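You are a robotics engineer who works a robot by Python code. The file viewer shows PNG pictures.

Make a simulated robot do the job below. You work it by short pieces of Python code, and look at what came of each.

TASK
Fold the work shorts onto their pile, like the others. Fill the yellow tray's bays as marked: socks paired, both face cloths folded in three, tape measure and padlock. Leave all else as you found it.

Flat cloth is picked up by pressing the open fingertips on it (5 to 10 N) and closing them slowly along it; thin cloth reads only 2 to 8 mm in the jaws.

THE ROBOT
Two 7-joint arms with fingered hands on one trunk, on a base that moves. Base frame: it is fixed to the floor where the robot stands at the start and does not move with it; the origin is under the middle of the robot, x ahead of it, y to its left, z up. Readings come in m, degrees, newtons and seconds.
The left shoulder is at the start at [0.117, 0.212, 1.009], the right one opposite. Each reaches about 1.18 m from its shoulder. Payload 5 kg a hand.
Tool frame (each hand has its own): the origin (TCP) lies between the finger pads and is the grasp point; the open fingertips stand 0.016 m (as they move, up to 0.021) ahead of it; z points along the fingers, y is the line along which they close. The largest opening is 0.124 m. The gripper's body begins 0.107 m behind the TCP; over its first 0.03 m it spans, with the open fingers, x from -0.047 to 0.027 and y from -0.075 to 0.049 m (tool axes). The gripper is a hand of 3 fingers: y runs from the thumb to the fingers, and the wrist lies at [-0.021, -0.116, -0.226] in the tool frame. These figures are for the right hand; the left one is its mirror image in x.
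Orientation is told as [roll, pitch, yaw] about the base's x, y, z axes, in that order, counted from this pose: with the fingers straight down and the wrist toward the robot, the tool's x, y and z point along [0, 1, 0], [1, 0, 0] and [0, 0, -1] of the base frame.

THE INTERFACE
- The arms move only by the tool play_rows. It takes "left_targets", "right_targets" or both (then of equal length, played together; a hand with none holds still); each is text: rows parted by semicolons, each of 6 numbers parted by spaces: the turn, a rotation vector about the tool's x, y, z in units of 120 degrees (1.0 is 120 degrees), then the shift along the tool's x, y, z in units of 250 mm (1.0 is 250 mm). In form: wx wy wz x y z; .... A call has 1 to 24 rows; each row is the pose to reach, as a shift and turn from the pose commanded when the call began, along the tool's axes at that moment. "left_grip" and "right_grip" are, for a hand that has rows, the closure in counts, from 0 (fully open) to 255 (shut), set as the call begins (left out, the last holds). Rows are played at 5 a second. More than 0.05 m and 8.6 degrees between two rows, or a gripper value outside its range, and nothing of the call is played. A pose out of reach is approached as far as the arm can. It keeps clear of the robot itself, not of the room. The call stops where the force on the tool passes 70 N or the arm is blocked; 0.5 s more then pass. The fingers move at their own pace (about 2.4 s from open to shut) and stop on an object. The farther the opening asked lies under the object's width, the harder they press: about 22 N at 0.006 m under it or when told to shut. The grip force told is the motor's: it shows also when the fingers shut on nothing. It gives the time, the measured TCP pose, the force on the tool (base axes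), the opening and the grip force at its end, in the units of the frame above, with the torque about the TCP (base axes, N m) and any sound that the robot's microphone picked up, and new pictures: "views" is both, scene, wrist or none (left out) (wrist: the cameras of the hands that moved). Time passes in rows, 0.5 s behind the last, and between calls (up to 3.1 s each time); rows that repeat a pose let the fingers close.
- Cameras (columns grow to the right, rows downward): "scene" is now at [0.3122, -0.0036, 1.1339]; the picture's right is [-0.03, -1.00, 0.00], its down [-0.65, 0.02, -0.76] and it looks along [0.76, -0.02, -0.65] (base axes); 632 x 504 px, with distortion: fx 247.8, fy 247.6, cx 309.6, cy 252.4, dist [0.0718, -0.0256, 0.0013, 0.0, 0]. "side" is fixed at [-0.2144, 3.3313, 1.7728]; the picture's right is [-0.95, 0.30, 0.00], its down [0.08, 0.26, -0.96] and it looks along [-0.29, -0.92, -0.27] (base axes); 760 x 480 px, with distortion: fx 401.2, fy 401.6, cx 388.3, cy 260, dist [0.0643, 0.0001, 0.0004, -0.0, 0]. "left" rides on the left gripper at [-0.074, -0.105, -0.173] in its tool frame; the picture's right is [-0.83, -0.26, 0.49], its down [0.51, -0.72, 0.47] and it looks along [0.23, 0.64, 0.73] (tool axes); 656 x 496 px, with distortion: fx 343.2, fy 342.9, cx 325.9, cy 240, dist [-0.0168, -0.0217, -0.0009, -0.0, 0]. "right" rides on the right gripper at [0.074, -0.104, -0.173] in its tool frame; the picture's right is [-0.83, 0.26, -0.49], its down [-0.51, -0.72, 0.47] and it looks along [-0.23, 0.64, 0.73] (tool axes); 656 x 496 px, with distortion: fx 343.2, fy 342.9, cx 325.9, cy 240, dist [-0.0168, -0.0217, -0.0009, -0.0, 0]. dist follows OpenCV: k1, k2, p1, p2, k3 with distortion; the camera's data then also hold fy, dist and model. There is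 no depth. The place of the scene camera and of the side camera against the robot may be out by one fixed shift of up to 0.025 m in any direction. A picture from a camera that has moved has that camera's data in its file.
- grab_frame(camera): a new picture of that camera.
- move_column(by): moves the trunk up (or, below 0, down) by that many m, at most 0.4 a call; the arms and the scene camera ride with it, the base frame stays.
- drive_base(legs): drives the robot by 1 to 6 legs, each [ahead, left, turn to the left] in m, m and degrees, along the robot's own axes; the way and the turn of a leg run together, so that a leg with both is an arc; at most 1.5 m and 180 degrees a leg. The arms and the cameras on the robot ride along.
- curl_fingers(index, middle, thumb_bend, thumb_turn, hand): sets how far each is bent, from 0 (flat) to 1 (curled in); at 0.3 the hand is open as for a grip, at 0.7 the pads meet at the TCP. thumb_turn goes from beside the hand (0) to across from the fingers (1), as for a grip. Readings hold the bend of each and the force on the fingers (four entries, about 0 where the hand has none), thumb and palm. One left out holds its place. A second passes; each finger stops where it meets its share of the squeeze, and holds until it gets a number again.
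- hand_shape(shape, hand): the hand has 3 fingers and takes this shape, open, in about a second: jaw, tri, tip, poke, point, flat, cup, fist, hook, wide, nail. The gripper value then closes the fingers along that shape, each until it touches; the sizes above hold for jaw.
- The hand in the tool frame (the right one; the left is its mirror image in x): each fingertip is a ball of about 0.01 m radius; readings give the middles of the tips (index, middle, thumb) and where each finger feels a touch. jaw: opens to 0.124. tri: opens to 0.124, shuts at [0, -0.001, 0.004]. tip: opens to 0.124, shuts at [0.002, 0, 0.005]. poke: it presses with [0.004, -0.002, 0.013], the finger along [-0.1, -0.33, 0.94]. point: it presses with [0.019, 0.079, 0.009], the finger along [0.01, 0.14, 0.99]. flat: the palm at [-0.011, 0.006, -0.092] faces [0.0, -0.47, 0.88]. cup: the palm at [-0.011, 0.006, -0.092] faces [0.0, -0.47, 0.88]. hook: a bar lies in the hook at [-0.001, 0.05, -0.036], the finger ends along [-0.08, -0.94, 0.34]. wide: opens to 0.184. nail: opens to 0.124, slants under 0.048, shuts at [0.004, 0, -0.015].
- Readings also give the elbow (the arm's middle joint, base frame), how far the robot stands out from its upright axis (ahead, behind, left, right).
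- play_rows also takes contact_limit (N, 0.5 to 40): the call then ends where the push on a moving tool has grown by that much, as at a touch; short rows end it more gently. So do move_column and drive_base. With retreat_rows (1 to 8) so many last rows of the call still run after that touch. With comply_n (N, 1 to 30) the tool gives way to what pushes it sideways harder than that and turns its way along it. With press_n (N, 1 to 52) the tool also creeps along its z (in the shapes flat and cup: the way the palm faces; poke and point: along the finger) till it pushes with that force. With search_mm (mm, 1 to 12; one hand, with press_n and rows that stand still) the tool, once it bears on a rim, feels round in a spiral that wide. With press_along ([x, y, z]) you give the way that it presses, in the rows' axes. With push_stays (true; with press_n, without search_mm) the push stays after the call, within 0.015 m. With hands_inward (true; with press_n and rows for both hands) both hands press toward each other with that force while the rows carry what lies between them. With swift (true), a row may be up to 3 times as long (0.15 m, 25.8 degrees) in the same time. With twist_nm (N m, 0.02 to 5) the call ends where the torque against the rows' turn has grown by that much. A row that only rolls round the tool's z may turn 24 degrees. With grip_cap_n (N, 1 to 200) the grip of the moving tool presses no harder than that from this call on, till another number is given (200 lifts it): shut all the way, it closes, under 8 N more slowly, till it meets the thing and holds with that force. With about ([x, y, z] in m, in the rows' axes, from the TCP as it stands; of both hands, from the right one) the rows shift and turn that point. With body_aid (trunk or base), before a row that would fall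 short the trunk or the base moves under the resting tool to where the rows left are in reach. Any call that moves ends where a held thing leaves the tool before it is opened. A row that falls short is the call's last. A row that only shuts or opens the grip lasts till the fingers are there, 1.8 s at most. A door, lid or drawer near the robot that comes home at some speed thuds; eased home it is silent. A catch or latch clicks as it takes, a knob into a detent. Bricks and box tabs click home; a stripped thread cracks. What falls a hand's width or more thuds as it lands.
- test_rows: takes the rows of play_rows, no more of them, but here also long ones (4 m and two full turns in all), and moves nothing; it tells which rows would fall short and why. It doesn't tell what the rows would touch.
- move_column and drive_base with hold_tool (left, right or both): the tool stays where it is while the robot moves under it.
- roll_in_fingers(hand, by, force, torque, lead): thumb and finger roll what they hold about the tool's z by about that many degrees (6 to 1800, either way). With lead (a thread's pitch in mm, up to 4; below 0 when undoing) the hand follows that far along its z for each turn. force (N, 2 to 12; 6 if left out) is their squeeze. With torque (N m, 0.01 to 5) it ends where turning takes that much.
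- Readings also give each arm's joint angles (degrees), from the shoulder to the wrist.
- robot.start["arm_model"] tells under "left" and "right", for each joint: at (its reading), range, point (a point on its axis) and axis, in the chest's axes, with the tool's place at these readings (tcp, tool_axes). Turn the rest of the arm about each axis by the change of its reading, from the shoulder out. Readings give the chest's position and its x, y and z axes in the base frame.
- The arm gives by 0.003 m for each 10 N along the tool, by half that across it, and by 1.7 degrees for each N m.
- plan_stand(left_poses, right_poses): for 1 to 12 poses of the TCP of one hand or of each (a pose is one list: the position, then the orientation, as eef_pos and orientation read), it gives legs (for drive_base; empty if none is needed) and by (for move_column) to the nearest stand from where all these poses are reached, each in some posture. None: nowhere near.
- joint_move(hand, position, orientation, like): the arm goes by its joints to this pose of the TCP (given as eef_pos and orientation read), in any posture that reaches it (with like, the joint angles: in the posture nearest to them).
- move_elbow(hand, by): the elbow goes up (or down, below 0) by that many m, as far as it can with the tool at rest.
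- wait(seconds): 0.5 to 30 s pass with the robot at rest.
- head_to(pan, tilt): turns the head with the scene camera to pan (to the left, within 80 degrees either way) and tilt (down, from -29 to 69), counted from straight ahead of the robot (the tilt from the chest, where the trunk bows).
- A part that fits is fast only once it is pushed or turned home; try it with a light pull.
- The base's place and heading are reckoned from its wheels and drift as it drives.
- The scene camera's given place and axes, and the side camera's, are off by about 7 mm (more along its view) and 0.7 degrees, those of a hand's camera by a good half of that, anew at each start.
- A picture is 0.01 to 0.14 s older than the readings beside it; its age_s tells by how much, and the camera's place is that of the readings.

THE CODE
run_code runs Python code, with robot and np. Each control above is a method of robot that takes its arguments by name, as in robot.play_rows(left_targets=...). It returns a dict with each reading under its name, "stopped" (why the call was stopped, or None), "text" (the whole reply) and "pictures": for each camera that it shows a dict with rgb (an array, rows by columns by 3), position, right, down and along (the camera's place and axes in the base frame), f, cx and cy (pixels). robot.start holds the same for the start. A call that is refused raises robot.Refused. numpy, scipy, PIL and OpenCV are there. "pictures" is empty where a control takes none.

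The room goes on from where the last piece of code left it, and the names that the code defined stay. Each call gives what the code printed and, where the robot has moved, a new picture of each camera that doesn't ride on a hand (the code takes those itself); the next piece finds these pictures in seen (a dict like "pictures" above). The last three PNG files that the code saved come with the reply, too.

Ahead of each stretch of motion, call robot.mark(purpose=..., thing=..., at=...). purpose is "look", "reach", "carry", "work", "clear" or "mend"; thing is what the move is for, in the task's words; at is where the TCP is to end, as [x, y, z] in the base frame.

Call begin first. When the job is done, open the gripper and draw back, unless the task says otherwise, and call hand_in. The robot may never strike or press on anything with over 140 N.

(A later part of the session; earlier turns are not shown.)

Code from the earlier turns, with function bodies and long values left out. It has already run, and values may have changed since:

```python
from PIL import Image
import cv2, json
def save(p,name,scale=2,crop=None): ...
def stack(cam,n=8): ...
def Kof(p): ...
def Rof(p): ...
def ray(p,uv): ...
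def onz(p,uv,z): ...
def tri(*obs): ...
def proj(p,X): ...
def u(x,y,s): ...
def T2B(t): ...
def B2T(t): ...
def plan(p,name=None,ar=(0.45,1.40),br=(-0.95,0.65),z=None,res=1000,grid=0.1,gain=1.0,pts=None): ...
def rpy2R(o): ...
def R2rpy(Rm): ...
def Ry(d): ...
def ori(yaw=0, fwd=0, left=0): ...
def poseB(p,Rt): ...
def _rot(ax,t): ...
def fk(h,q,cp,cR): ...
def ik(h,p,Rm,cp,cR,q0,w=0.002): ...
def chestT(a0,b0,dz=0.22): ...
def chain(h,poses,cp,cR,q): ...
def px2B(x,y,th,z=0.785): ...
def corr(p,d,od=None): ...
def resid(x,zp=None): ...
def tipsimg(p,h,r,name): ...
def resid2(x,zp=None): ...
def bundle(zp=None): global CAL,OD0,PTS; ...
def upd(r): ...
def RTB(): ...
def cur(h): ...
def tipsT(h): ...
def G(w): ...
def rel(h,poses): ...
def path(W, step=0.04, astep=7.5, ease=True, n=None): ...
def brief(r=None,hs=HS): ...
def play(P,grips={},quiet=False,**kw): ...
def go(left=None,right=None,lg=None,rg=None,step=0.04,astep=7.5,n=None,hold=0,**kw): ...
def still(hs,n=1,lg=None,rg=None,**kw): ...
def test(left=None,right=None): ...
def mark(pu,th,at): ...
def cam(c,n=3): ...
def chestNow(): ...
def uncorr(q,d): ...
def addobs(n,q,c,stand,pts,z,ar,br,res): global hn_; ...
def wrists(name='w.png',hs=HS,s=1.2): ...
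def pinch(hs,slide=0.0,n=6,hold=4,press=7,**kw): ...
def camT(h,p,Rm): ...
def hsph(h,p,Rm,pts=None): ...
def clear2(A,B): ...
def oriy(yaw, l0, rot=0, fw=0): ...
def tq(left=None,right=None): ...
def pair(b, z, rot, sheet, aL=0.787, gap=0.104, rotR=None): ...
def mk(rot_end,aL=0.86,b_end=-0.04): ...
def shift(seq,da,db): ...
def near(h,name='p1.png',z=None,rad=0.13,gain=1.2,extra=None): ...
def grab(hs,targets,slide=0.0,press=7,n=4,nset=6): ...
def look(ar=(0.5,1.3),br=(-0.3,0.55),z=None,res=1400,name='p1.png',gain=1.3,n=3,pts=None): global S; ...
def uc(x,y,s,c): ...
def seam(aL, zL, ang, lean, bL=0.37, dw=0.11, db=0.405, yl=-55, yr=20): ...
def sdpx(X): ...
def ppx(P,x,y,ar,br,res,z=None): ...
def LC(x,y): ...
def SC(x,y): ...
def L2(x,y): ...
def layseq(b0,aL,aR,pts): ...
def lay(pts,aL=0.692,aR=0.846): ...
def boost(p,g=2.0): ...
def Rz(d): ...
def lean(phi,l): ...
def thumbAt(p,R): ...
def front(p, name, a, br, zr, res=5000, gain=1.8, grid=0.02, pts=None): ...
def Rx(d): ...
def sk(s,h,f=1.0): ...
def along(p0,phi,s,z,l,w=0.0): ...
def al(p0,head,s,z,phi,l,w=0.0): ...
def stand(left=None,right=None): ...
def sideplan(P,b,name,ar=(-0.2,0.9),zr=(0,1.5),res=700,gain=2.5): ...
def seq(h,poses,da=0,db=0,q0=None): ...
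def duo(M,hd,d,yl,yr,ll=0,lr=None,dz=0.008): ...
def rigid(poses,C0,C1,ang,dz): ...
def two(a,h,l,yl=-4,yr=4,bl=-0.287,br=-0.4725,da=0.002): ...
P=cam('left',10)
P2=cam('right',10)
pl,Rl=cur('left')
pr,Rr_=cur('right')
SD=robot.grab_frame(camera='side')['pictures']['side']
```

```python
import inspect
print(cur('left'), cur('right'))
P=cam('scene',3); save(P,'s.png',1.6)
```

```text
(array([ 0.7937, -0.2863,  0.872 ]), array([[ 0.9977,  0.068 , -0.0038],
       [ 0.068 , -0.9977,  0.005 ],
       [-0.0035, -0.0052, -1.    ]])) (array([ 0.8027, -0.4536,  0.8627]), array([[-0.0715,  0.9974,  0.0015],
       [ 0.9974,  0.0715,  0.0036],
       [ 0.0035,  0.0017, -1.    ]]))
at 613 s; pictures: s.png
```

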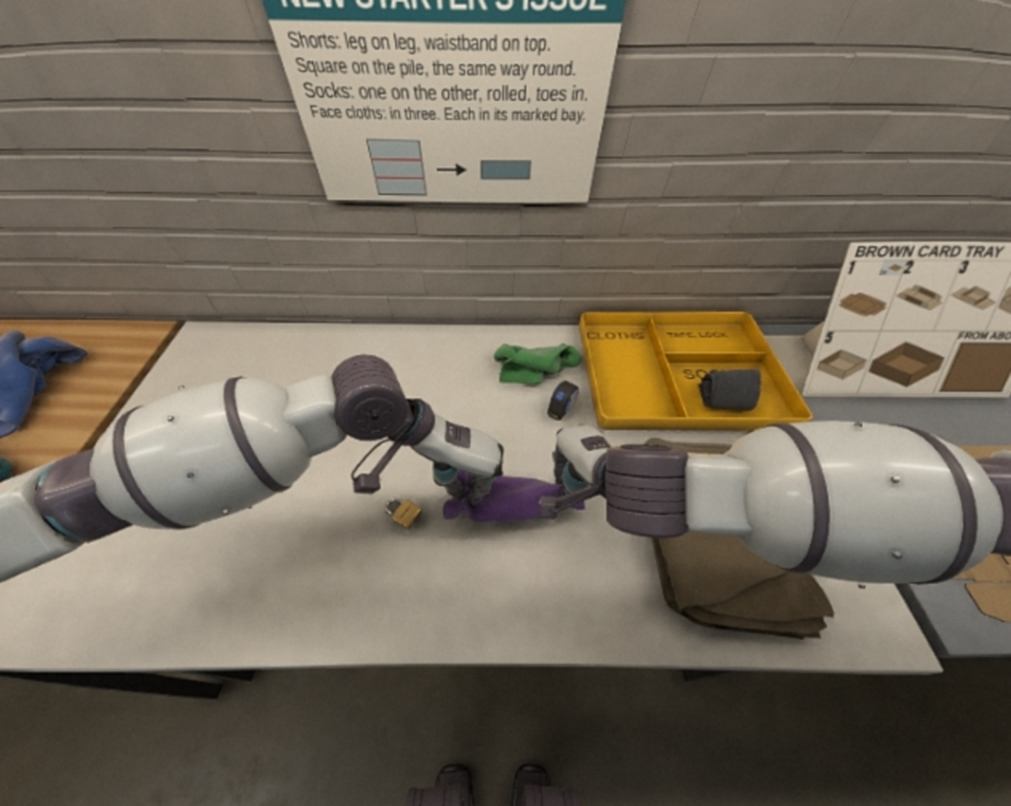

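```python
PL=cur('left');PR=cur('right')
C0=(PL[0][:2]+PR[0][:2])/2; print(C0)
W=[rigid([PL,PR],C0,C0+[0.008,-0.012],8,0.06),
   rigid([PL,PR],C0,(0.85,-0.44),25,0.095),
   rigid([PL,PR],C0,(0.95,-0.54),55,0.095),
   rigid([PL,PR],C0,(1.05,-0.615),79,0.075),
   rigid([PL,PR],C0,(1.10,-0.632),86,0.045)]
for w in W: print(w[0][0].round(3),w[1][0].round(3))
print(tq([w[0] for w in W],[w[1] for w in W]))
wrists('w.png',['left','right'],1.0)
```

```text
[ 0.7982 -0.3699]
[ 0.79  -0.3    0.932] [ 0.822 -0.464  0.923]
[ 0.811 -0.366  0.967] [ 0.889 -0.514  0.958]
[ 0.879 -0.496  0.967] [ 1.021 -0.584  0.958]
[ 0.967 -0.603  0.947] [ 1.133 -0.627  0.938]
[ 1.016 -0.631  0.917] [ 1.184 -0.633  0.908]
every row is in reach
at 613 s; pictures: scene, side, w.png
```

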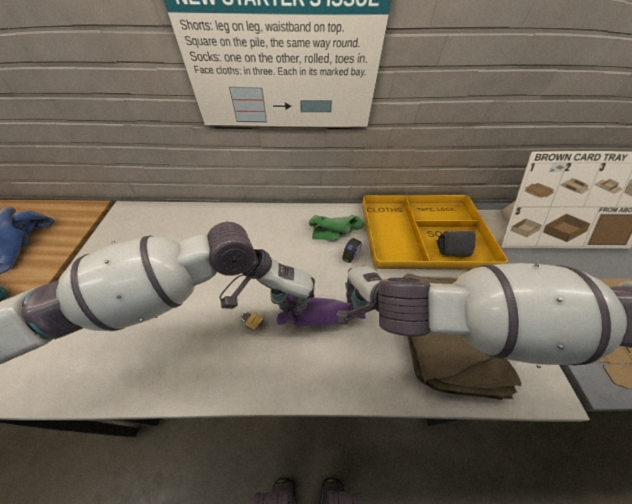

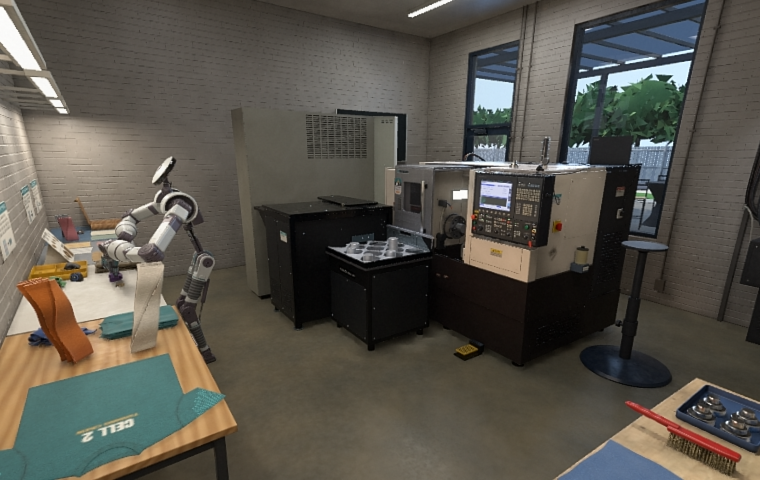

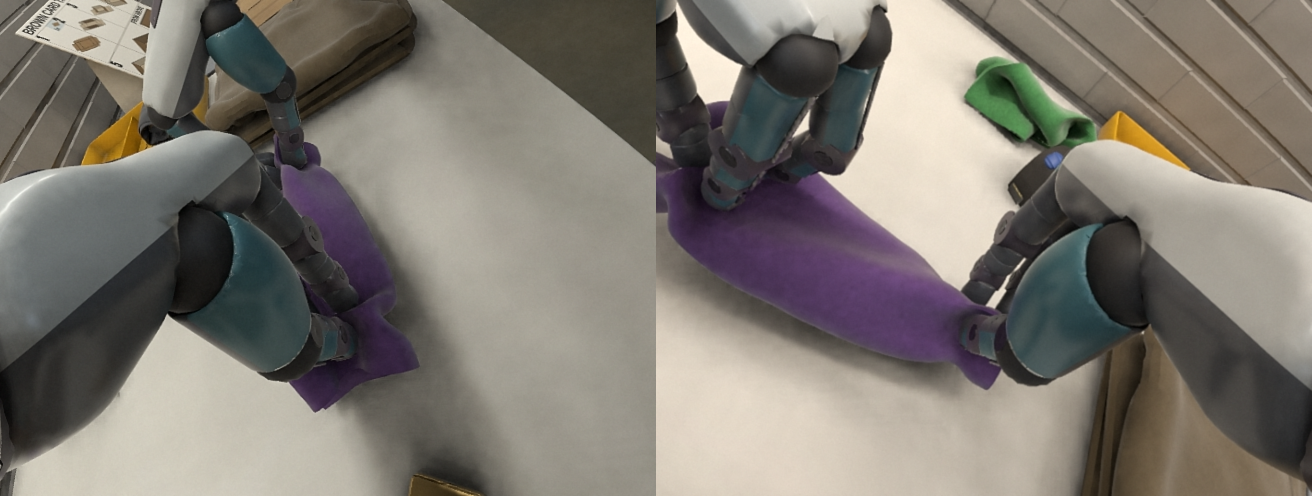

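```python
mark('carry','purple face cloth, folded in three',[1.19,-0.633,0.83])
r=go(left=[w[0] for w in W],right=[w[1] for w in W],step=0.03,astep=6)
wrists('w.png',['left','right'],1.0)
S=cam('scene',3); save(S,'s.png',3,crop=(300,150,540,330))
Pl=near('left','p1.png',rad=0.18)
```

```text
L [ 1.0189 -0.6294  0.9196] z [-0.   -0.01 -1.  ] y [ 1.  0. -0.] w 0.0 gf 22.1 F [2.6 0.4 0. ] ff [0.0, 0.0, 0.0, 0.0, 0.1, 0.0] q [ 77  -5 -77  76  22 -86  75] elb [ 0.77 -0.19  1.12]
R [ 1.1836 -0.6329  0.9084] z [-0.01  0.01 -1.  ] y [0.   1.   0.01] w 0.0044 gf 21.6 F [-2.   0.9 -0.4] ff [0.1, 0.0, 0.1, 0.0, 0.0, 0.1] q [ 91  27 -85  29 124 -80 -96] elb [ 0.77 -0.73  1.23]
  > left joints allow a turn about the tool's z of: [140.0, -30.0]
  > right joints allow a turn about the tool's z of: [60.0, 0.0]
at 617 s; pictures: scene, side, w.png, s.png, p1.png
```

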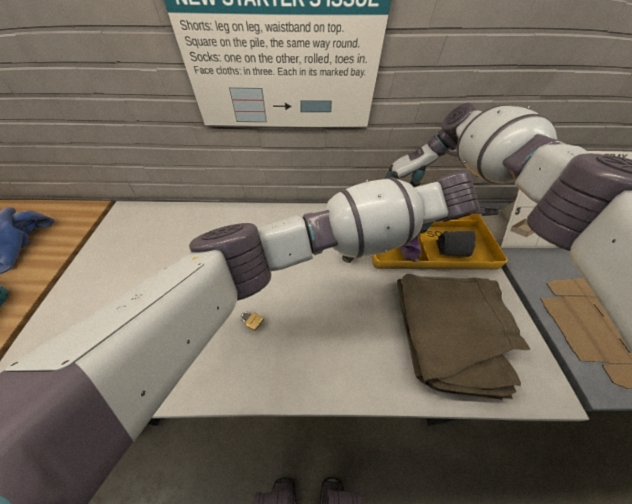

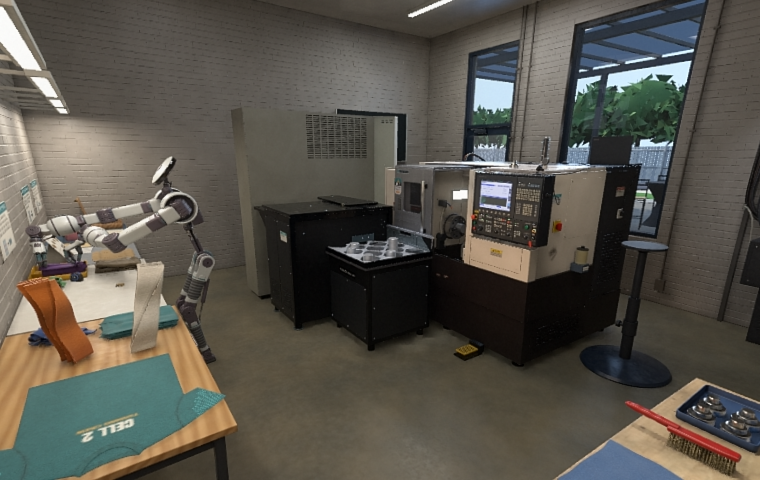

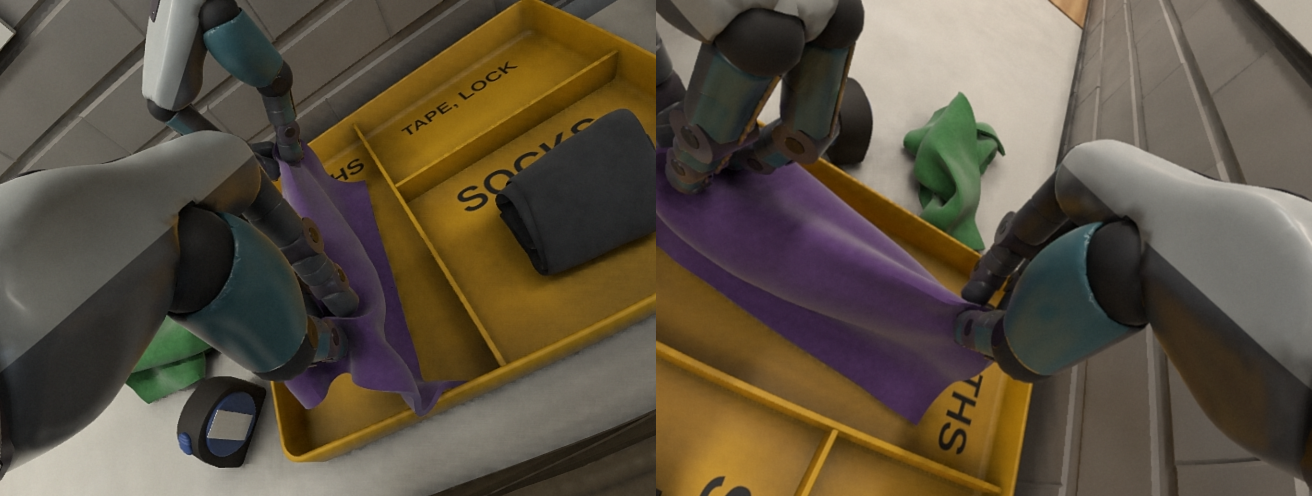

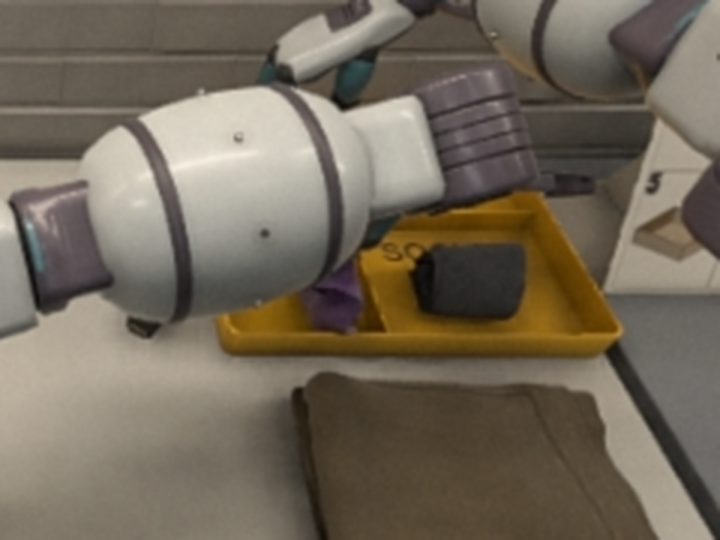

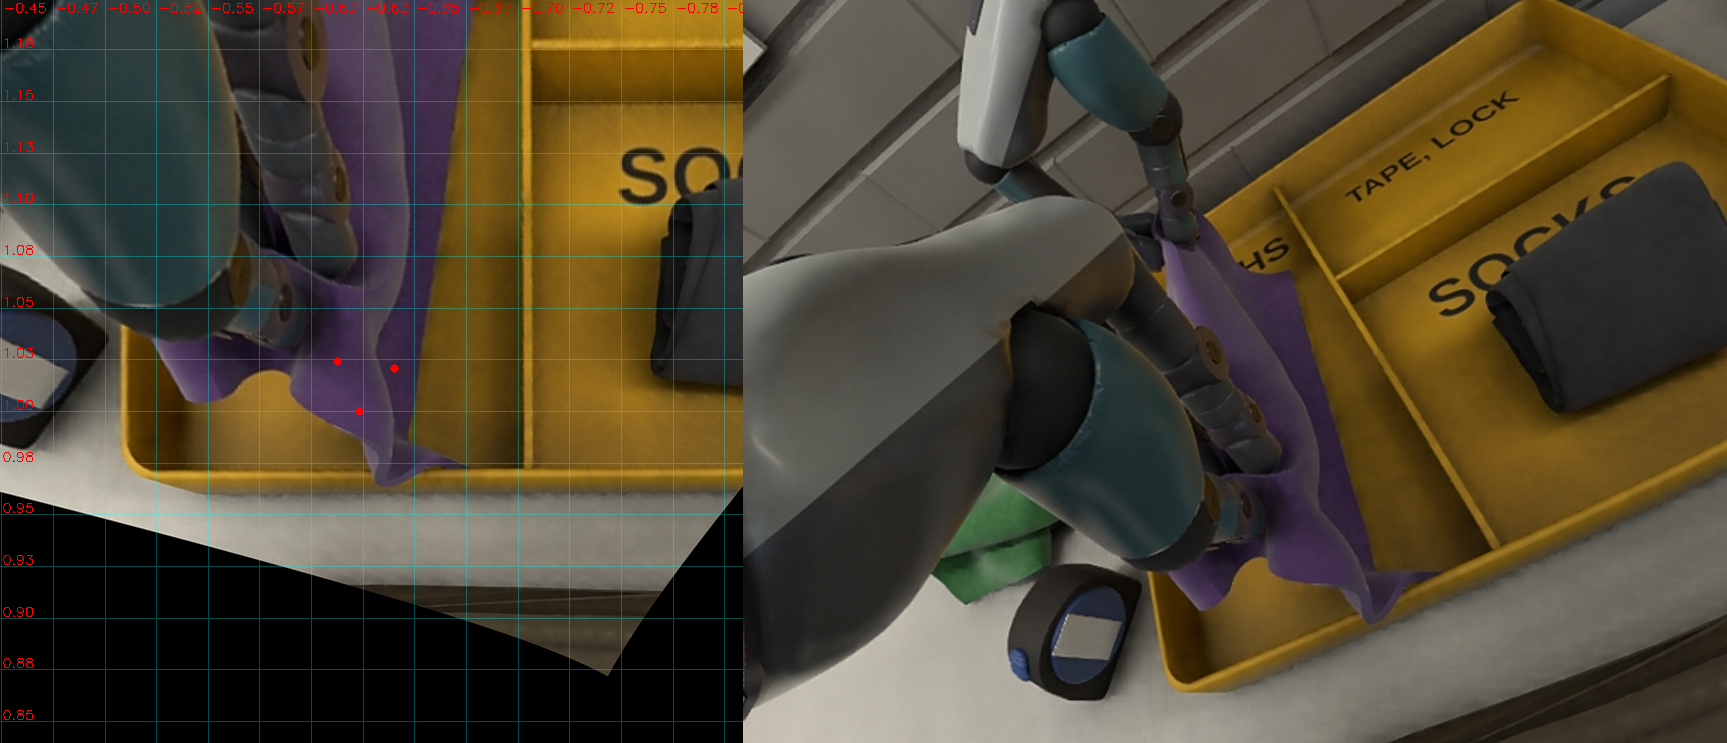

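```python
PLc=cam('left',3);PRc=cam('right',3)
save(PLc,'a.png',3,crop=(240,110,520,440)); save(PRc,'b.png',2.6,crop=(0,110,420,450))
X,e=tri([(PLc,(365,182)),(PRc,(263,423))]) if False else (None,None)
SD=robot.grab_frame(camera='side')['pictures']['side']; save(SD,'c.png',8,crop=(15,225,135,300))
```

```text
at 617 s; pictures: a.png, b.png, c.png
```

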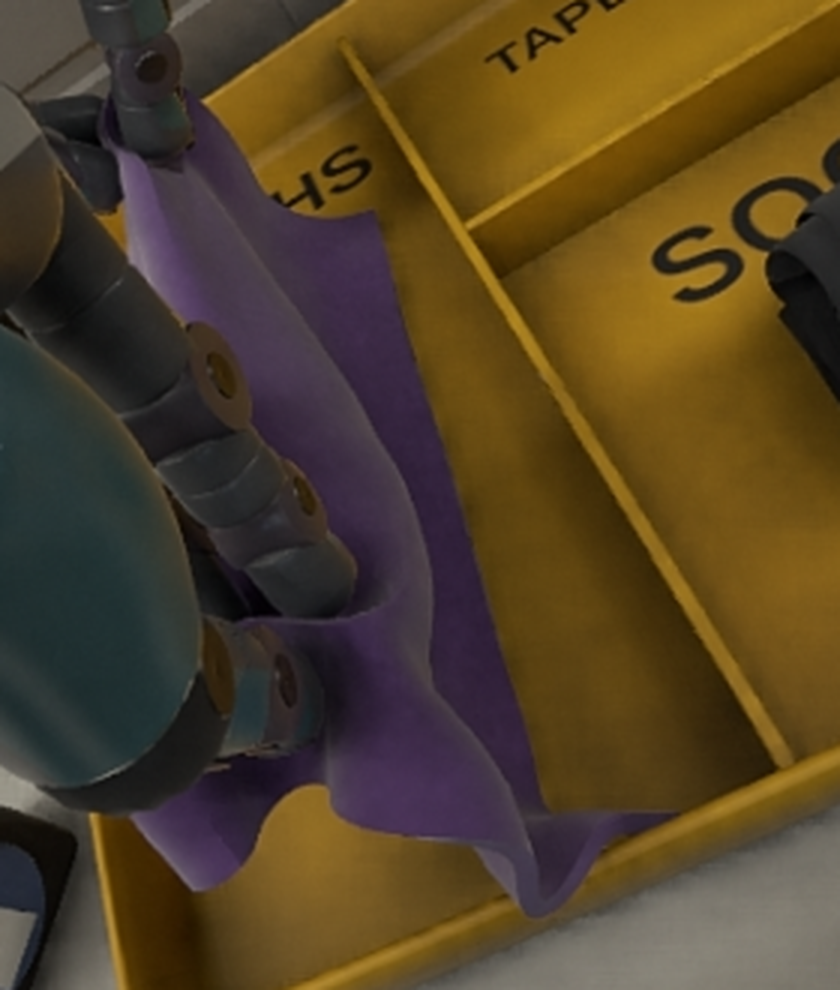

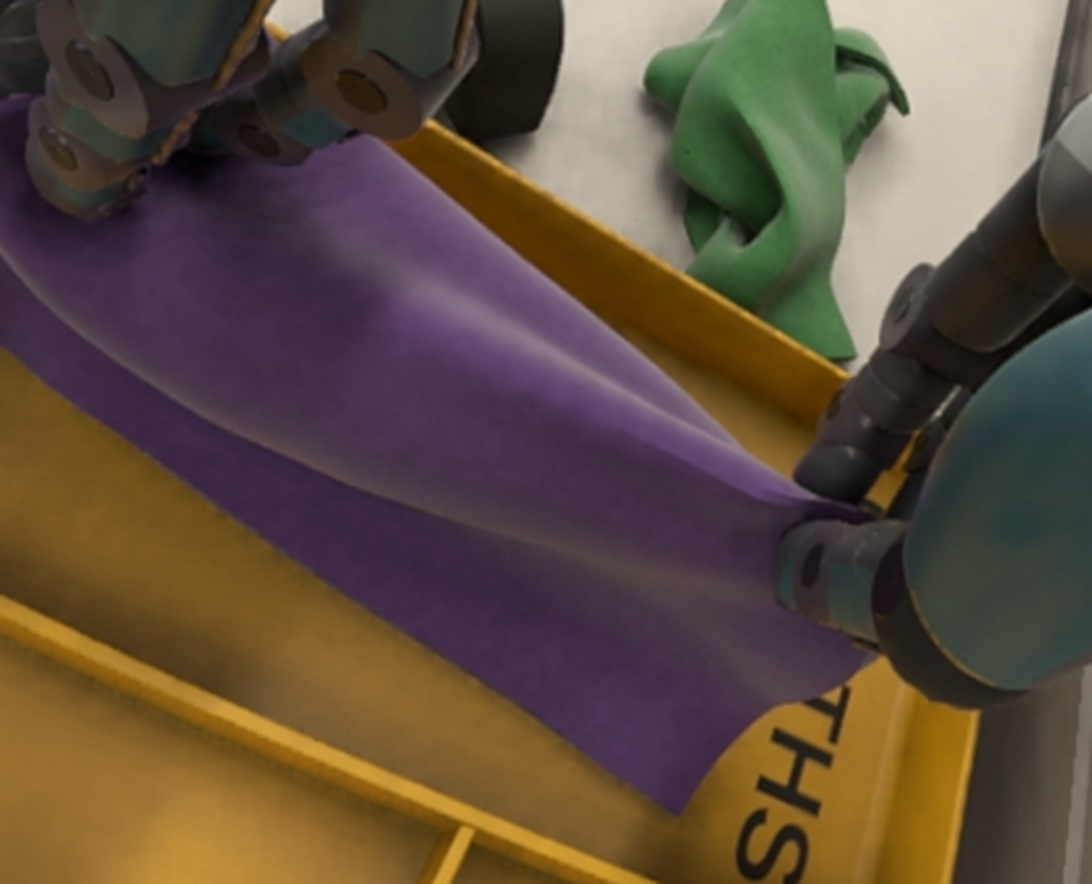

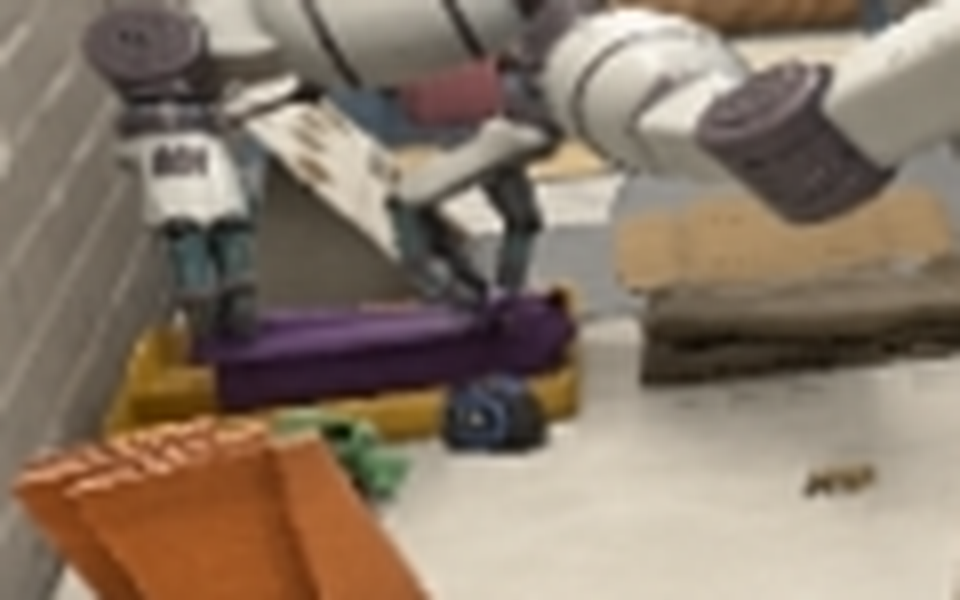

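```python
X,e=tri((PLc,(240+375/3,110+212/3)),(PRc,(680/2.6,110+815/2.6))); print('far corner',B2T(X).round(3),e)
for nm,uv in dict(hem_near=(550,810),corner_near=(680,815),loop=(540,915),c1=(340,810),c2=(320,785),pc=(200,890),pe=(130,815),cr=(430,580)).items():
    print(nm,[B2T(onz(PLc,(240+uv[0]/3,110+uv[1]/3),z))[:2].round(3) for z in (0.81,0.83,0.85,0.87,0.89,0.91)])
for nm,uv in dict(hem1=(0,350),hem2=(300,565),cr1=(200,415),cr2=(450,520),top=(400,160),top2=(700,410)).items():
    print(nm,[B2T(onz(PRc,(uv[0]/2.6,110+uv[1]/2.6),z))[:2].round(3) for z in (0.80,0.82,0.84,0.86,0.88,0.90)])
S=cam('scene',5); save(S,'s.png',10,crop=(370,215,470,280))
im=np.clip((PLc['rgb']/255.)**0.6*255*1.2,0,255).astype(np.uint8); Image.fromarray(cv2.resize(im[300:440,260:480],None,fx=6,fy=6,interpolation=cv2.INTER_CUBIC)).save('a.png')
sideplan(SD,-0.63,'c.png',ar=(0.85,1.3),zr=(0.76,1.0),res=2500,gain=1.5)
```

```text
far corner [ 1.196 -0.685  0.816] [0.0039, 0.0039]
hem_near [array([ 0.984, -0.648]), array([ 0.98 , -0.652]), array([ 0.975, -0.656]), array([ 0.97 , -0.659]), array([ 0.965, -0.663]), array([ 0.96 , -0.666])]
corner_near [array([ 0.971, -0.677]), array([ 0.967, -0.679]), array([ 0.963, -0.68 ]), array([ 0.959, -0.682]), array([ 0.956, -0.683]), array([ 0.952, -0.685])]
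loop [array([ 0.963, -0.635]), array([ 0.96, -0.64]), array([ 0.956, -0.644]), array([ 0.953, -0.649]), array([ 0.95 , -0.654]), array([ 0.946, -0.658])]
c1 [array([ 1.007, -0.593]), array([ 1.001, -0.601]), array([ 0.994, -0.608]), array([ 0.988, -0.616]), array([ 0.981, -0.624]), array([ 0.975, -0.631])]
c2 [array([ 1.016, -0.59 ]), array([ 1.009, -0.598]), array([ 1.002, -0.605]), array([ 0.995, -0.613]), array([ 0.988, -0.621]), array([ 0.981, -0.629])]
pc [array([ 1.003, -0.544]), array([ 0.997, -0.555]), array([ 0.991, -0.566]), array([ 0.985, -0.577]), array([ 0.979, -0.588]), array([ 0.972, -0.599])]
pe [array([ 1.033, -0.526]), array([ 1.025, -0.538]), array([ 1.016, -0.55 ]), array([ 1.008, -0.563]), array([ 1.   , -0.575]), array([ 0.992, -0.587])]
cr [array([ 1.057, -0.643]), array([ 1.047, -0.647]), array([ 1.037, -0.651]), array([ 1.027, -0.655]), array([ 1.017, -0.659]), array([ 1.007, -0.663])]
hem1 [array([ 0.977, -0.653]), array([ 0.986, -0.66 ]), array([ 0.996, -0.666]), array([ 1.005, -0.672]), array([ 1.015, -0.678]), array([ 1.024, -0.684])]
hem2 [array([ 1.073, -0.668]), array([ 1.075, -0.673]), array([ 1.078, -0.678]), array([ 1.081, -0.683]), array([ 1.083, -0.688]), array([ 1.086, -0.693])]
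cr1 [array([ 1.027, -0.644]), array([ 1.033, -0.651]), array([ 1.038, -0.657]), array([ 1.044, -0.664]), array([ 1.05 , -0.671]), array([ 1.056, -0.678])]
cr2 [array([ 1.1  , -0.638]), array([ 1.101, -0.645]), array([ 1.102, -0.652]), array([ 1.102, -0.66 ]), array([ 1.103, -0.667]), array([ 1.104, -0.674])]
top [array([ 1.017, -0.531]), array([ 1.024, -0.546]), array([ 1.031, -0.561]), array([ 1.037, -0.575]), array([ 1.044, -0.59 ]), array([ 1.05 , -0.605])]
top2 [array([ 1.154, -0.56 ]), array([ 1.151, -0.573]), array([ 1.148, -0.586]), array([ 1.145, -0.598]), array([ 1.142, -0.611]), array([ 1.139, -0.624])]
at 617 s; pictures: s.png, a.png, c.png
```

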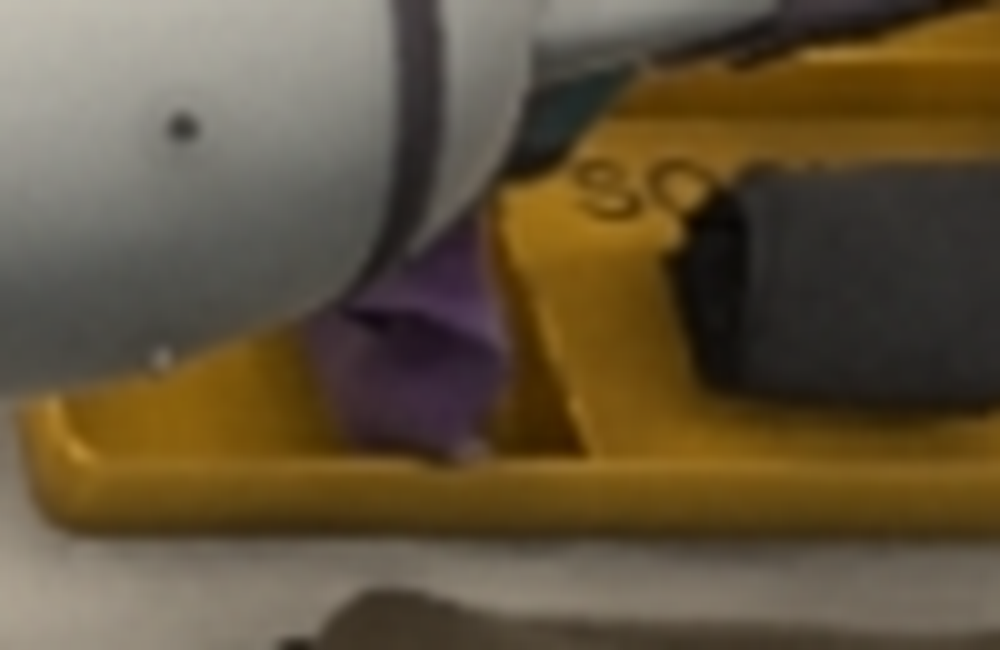

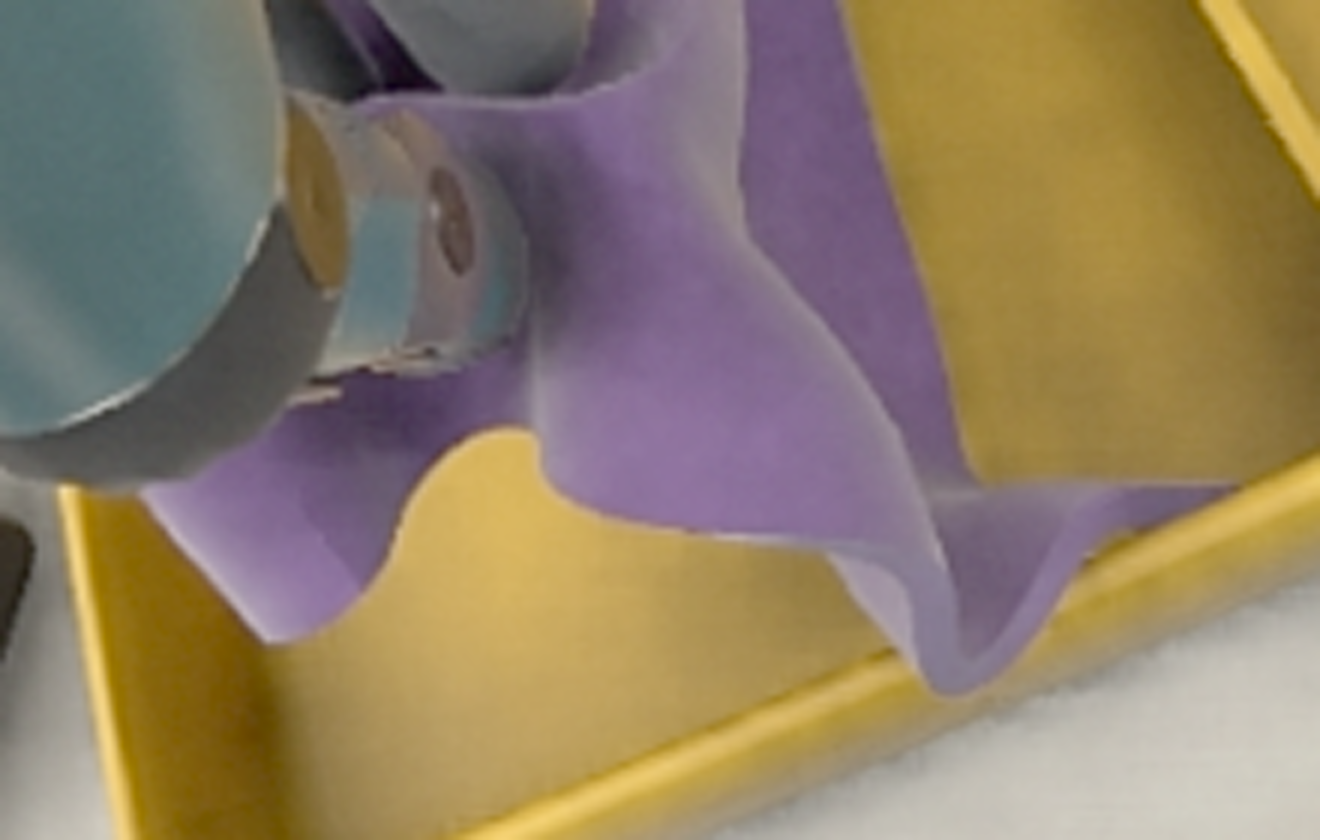

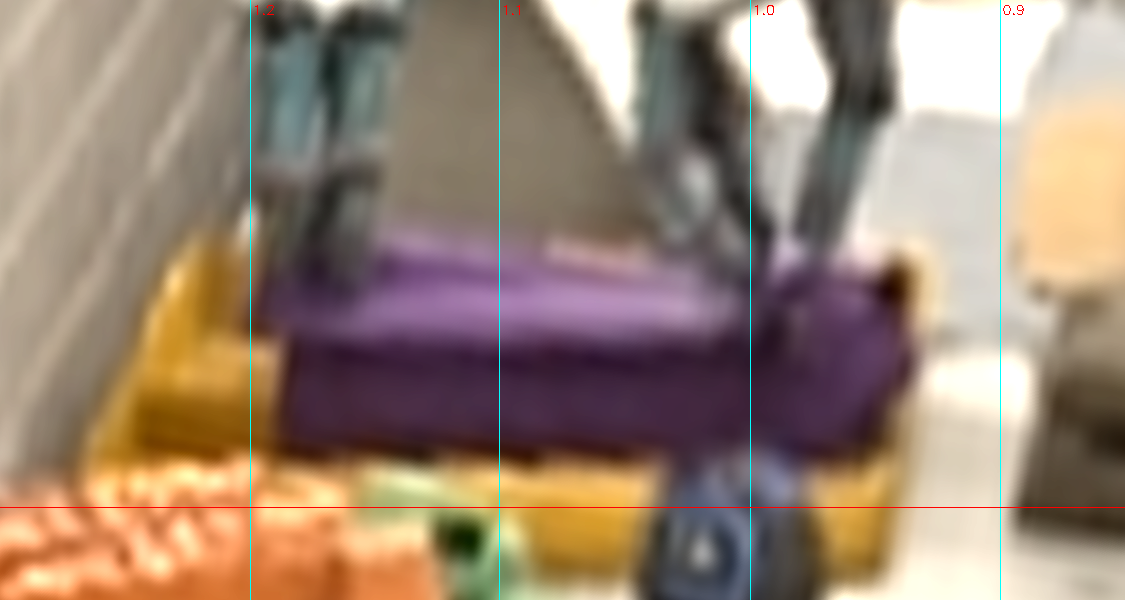

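```python
uL=(396.7,186);uR=(180.8,429.2)
X,e=tri((PLc,uL),(PRc,uR)); print('T',B2T(X).round(3),e)
print('L',B2T(onz(PLc,uL,0.838)).round(3),'R',B2T(onz(PRc,uR,0.828)).round(3))
print(B2T(PLc['position']).round(3),B2T(PRc['position']).round(3))
a=plan(PLc,None,ar=(0.92,1.30),br=(-0.78,-0.48),z=0.811,res=2400,grid=0.025,gain=1.5)
b=plan(PRc,None,ar=(0.92,1.30),br=(-0.78,-0.48),z=0.801,res=2400,grid=0.025,gain=1.5)
Image.fromarray(np.hstack([a,b])).save('a.png')
a=plan(PLc,None,ar=(0.92,1.30),br=(-0.78,-0.48),z=0.853,res=2400,grid=0.025,gain=1.5)
b=plan(PRc,None,ar=(0.92,1.30),br=(-0.78,-0.48),z=0.843,res=2400,grid=0.025,gain=1.5)
Image.fromarray(np.hstack([a,b])).save('b.png')
```

```text
T [ 1.142 -0.71   0.841] [0.0037, 0.0037]
L [ 1.146 -0.707  0.838] R [ 1.143 -0.713  0.828]
[ 0.916 -0.699  1.091] [ 1.11  -0.74   1.081]
at 617 s; pictures: a.png, b.png
```

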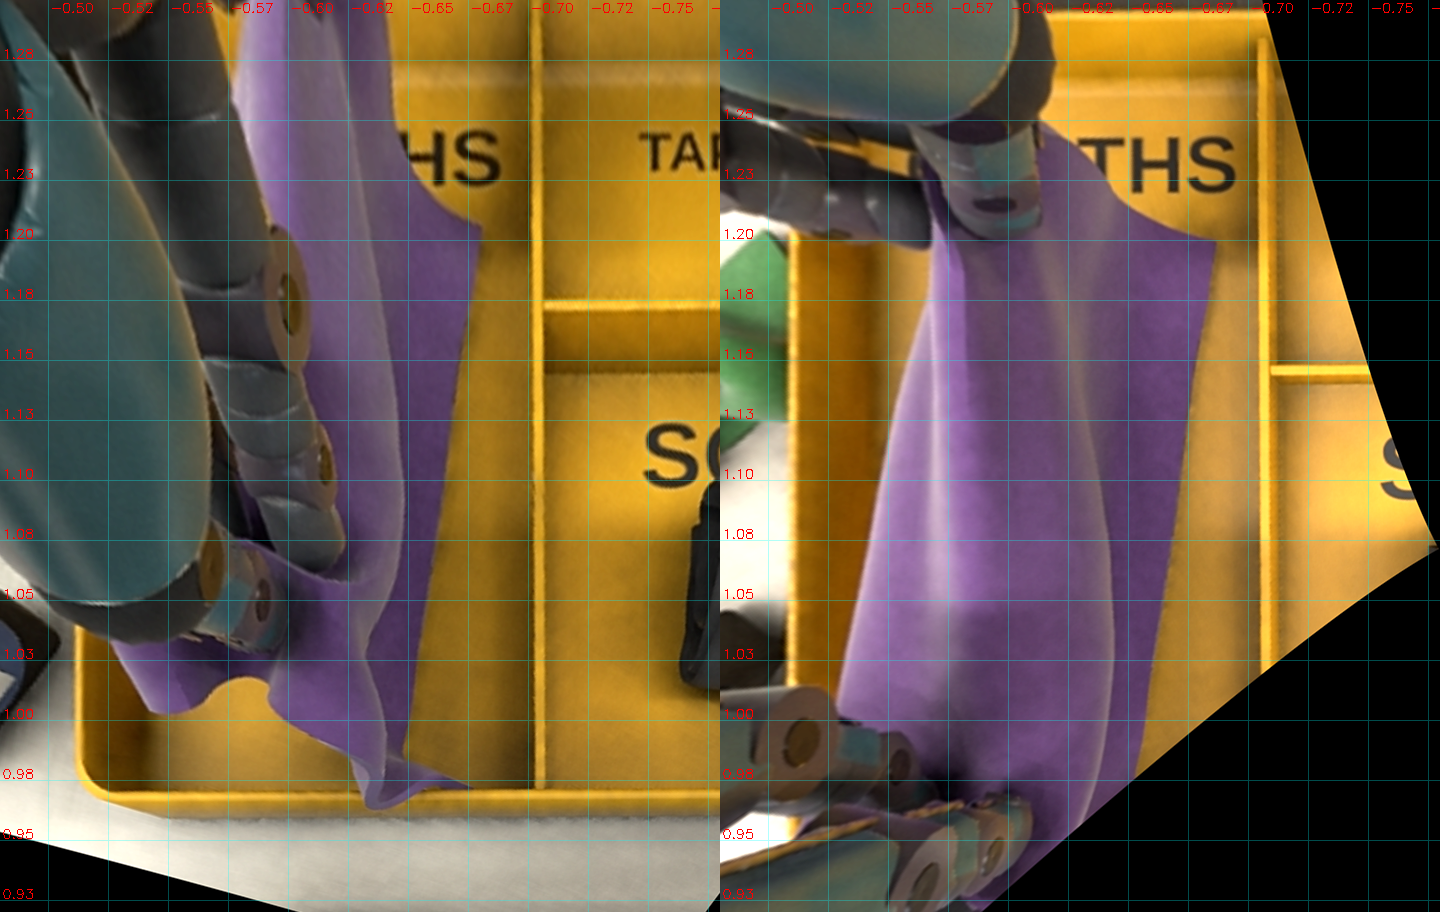

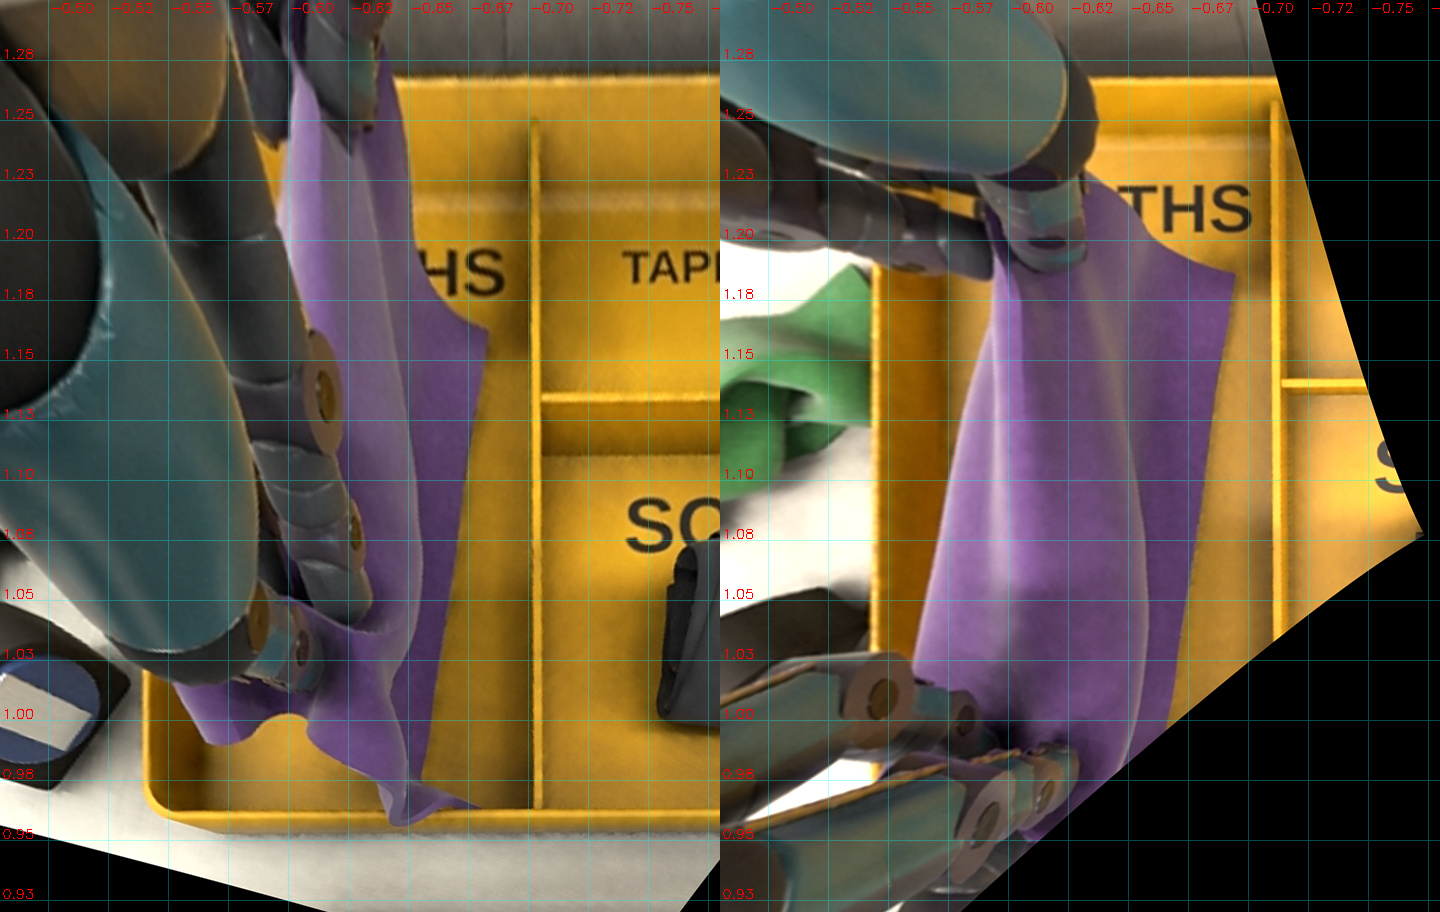

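```python
RL=lean(0,0);RR=lean(90,0)
WL=[([1.034,-0.618,0.942],RL),([1.044,-0.552,0.944],RL)]
WR=[([1.199,-0.621,0.931],RR),([1.209,-0.548,0.933],RR)]
WL2=[([1.044,-0.58,0.912],RL),([1.044,-0.63,0.885],RL),([1.044,-0.65,0.858],RL),([1.044,-0.626,0.832],RL)]
WR2=[([1.209,-0.58,0.902],RR),([1.209,-0.63,0.875],RR),([1.209,-0.65,0.848],RR),([1.209,-0.63,0.822],RR)]
t=tq(WL+WL2,WR+WR2);print(t)
if 'short' not in t:
    mark('mend','purple face cloth: tuck its dropped third back under',[1.209,-0.548,0.933])
    go(left=WL,right=WR,step=0.02)
    PLc=cam('left',3);PRc=cam('right',3)
    Image.fromarray(np.hstack([cv2.resize(P_['rgb'],None,fx=1.4,fy=1.4,interpolation=cv2.INTER_CUBIC) for P_ in (PLc,PRc)])).save('w.png')
    SD=robot.grab_frame(camera='side')['pictures']['side']; sideplan(SD,-0.56,'c.png',ar=(0.85,1.3),zr=(0.76,1.0),res=2500,gain=1.5)
```

```text
right: row 4, 5, 6 (row 4: the arm is stretched; short by 0.048 m and 0.0 degrees; the last pose is in reach with the trunk moved by -0.05 m
at 617 s; pictures: scene, side
```

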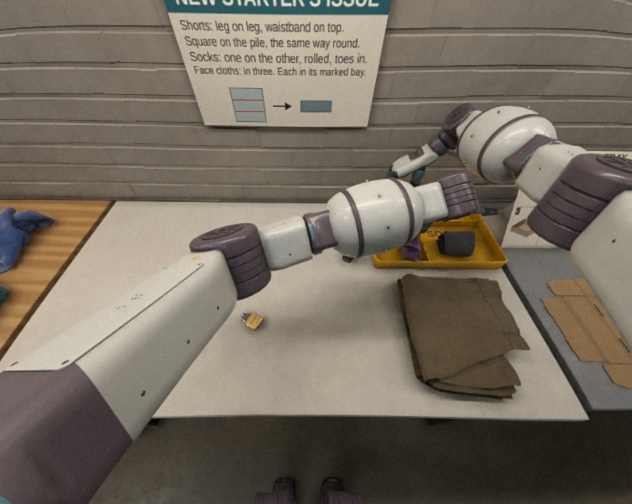

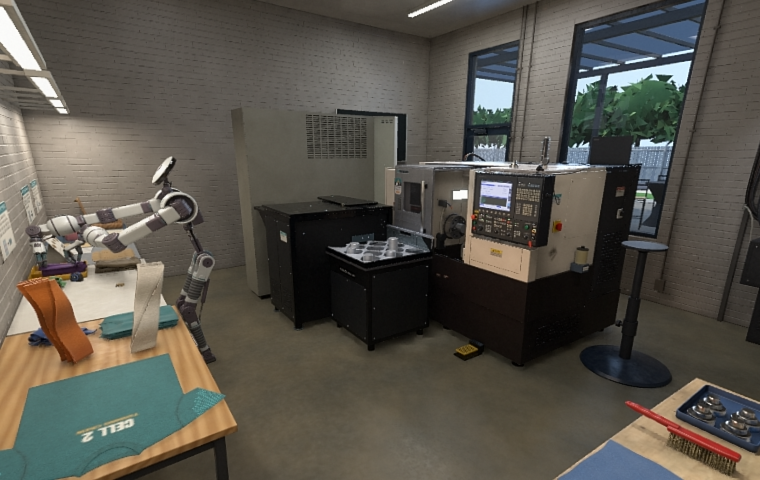

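```python
print(chestNow())
for yaw,f,l in ((90,0,0),(90,5,0),(90,8,0),(84,0,0),(84,5,0),(90,0,-6),(90,0,6),(80,0,0)):
    R_=ori(yaw,f,l)
    t=tq(WL+WL2,[(p,R_) for p,_ in WR+WR2]);print(yaw,f,l,t)
print(seq('right',WR+WR2))
print(seq('right',WR+WR2,da=0.03))
print([ (j['range']) for j in robot.start['arm_model']['right']['joints']] if 'joints' in robot.start['arm_model']['right'] else robot.start['arm_model']['right'])
```

```text
(array([ 0.3285, -0.3235,  1.344 ]), array([[ 0.9623,  0.0016,  0.2719],
       [-0.0017,  1.    , -0.0001],
       [-0.2718, -0.0004,  0.9623]]))
90 0 0 right: row 4, 5, 6 (row 4: the arm is stretched; short by 0.048 m and 0.0 degrees; the last pose is in reach with the trunk moved by -0.05 m
90 5 0 right: row 5, 6 (row 5: the arm is stretched; short by 0.02 m and 0.0 degrees; the last pose is in reach with the trunk moved by -0.15 m
90 8 0 every row is in reach
84 0 0 right: row 4, 5, 6 (row 4: the arm is stretched; short by 0.01 m and 0.0 degrees; the last pose is in reach with the trunk moved by -0.05 m
84 5 0 every row is in reach
90 0 -6 right: row 4, 5, 6 (row 4: the arm is stretched; short by 0.02 m and 0.0 degrees; the last pose is in reach with the trunk moved by -0.05 m
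90 0 6 right: row 3, 4, 5, 6 (row 3: the arm is stretched; short by 0.016 m and 0.0 degrees; the last pose is in reach with the trunk moved by -0.05 m
80 0 0 right: row 5, 6 (row 5: the arm is stretched; short by 0.023 m and 0.0 degrees; the last pose is in reach with the trunk moved by -0.15 m
[ 1.2  -0.62  0.93] e=0mm 0deg q=[ 93  24 -85  25 123 -81 -97] elb=[ 0.79 -0.7   1.24]
[ 1.21 -0.55  0.93] e=0mm 0deg q=[ 93  21 -86  28 123 -78 -91] elb=[ 0.8  -0.68  1.24]
[ 1.21 -0.58  0.9 ] e=0mm 0deg q=[  92   17  -85   14  123  -81 -100] elb=[ 0.8  -0.64  1.23]
[ 1.21 -0.63  0.88] e=9mm 1deg q=[  90   17  -85    9  124  -82 -106] elb=[ 0.8  -0.64  1.22]
[ 1.21 -0.65  0.85] e=16mm 3deg q=[  89   18  -85    9  124  -80 -108] elb=[ 0.79 -0.65  1.2 ]
[ 1.21 -0.63  0.82] e=18mm 3deg q=[  87   17  -85    9  125  -78 -108] elb=[ 0.79 -0.64  1.19]
[ 1.2  -0.62  0.93] e=0mm 0deg q=[ 92  33 -86  42 122 -76 -90] elb=[ 0.79 -0.77  1.24]
[ 1.21 -0.55  0.93] e=0mm 0deg q=[ 93  29 -86  44 122 -73 -85] elb=[ 0.8  -0.74  1.24]
[ 1.21 -0.58  0.9 ] e=0mm 0deg q=[ 91  29 -86  38 122 -74 -90] elb=[ 0.8  -0.73  1.23]
[ 1.21 -0.63  0.88] e=0mm 0deg q=[ 89  27 -85  28 123 -78 -98] elb=[ 0.8  -0.72  1.21]
[ 1.21 -0.65  0.85] e=0mm 0deg q=[  88   20  -84   13  124  -82 -106] elb=[ 0.82 -0.67  1.2 ]
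[ 1.21 -0.63  0.82] e=2mm 0deg q=[  86   17  -84    9  124  -81 -108] elb=[ 0.82 -0.64  1.19]
{'at': [104.7, 61.78, -26.73, 129.68, -107.25, 108.06, -129.73], 'range': [[-66.0, 170.0], [-23.0, 147.0], [-147.0, 147.0], [2.0, 144.0], [-164.0, 164.0], [-115.0, 115.0], [-172.0, 172.0]], 'point': [[0.02, -0.128, 0.0], [0.02, -0.2117, 0.0], [0.0857, -0.3382, 0.0172], [0.2445, -0.6256, 0.092], [0.2365, -0.5424, 0.2115], [0.185, -0.3243, 0.4114], [0.2387, -0.324, 0.3993]], 'axis': [[0.0, -1.0, 0.0], [0.2537, 0.0, -0.9673], [0.4575, -0.8811, 0.12], [-0.8753, -0.4224, 0.2355], [-0.1714, 0.7263, 0.6656], [-0.1723, 0.6431, -0.7461], [0.9754, 0.0055, -0.2205]], 'slides': [False, False, False, False, False, False, False], 'tcp': [0.419, -0.3014, 0.3143], 'tool_axes': [[-0.0042, 1.0, 0.0063], [0.7631, -0.0009, 0.6462], [0.6462, 0.0075, -0.7631]]}
at 617 s; pictures: scene, side
```

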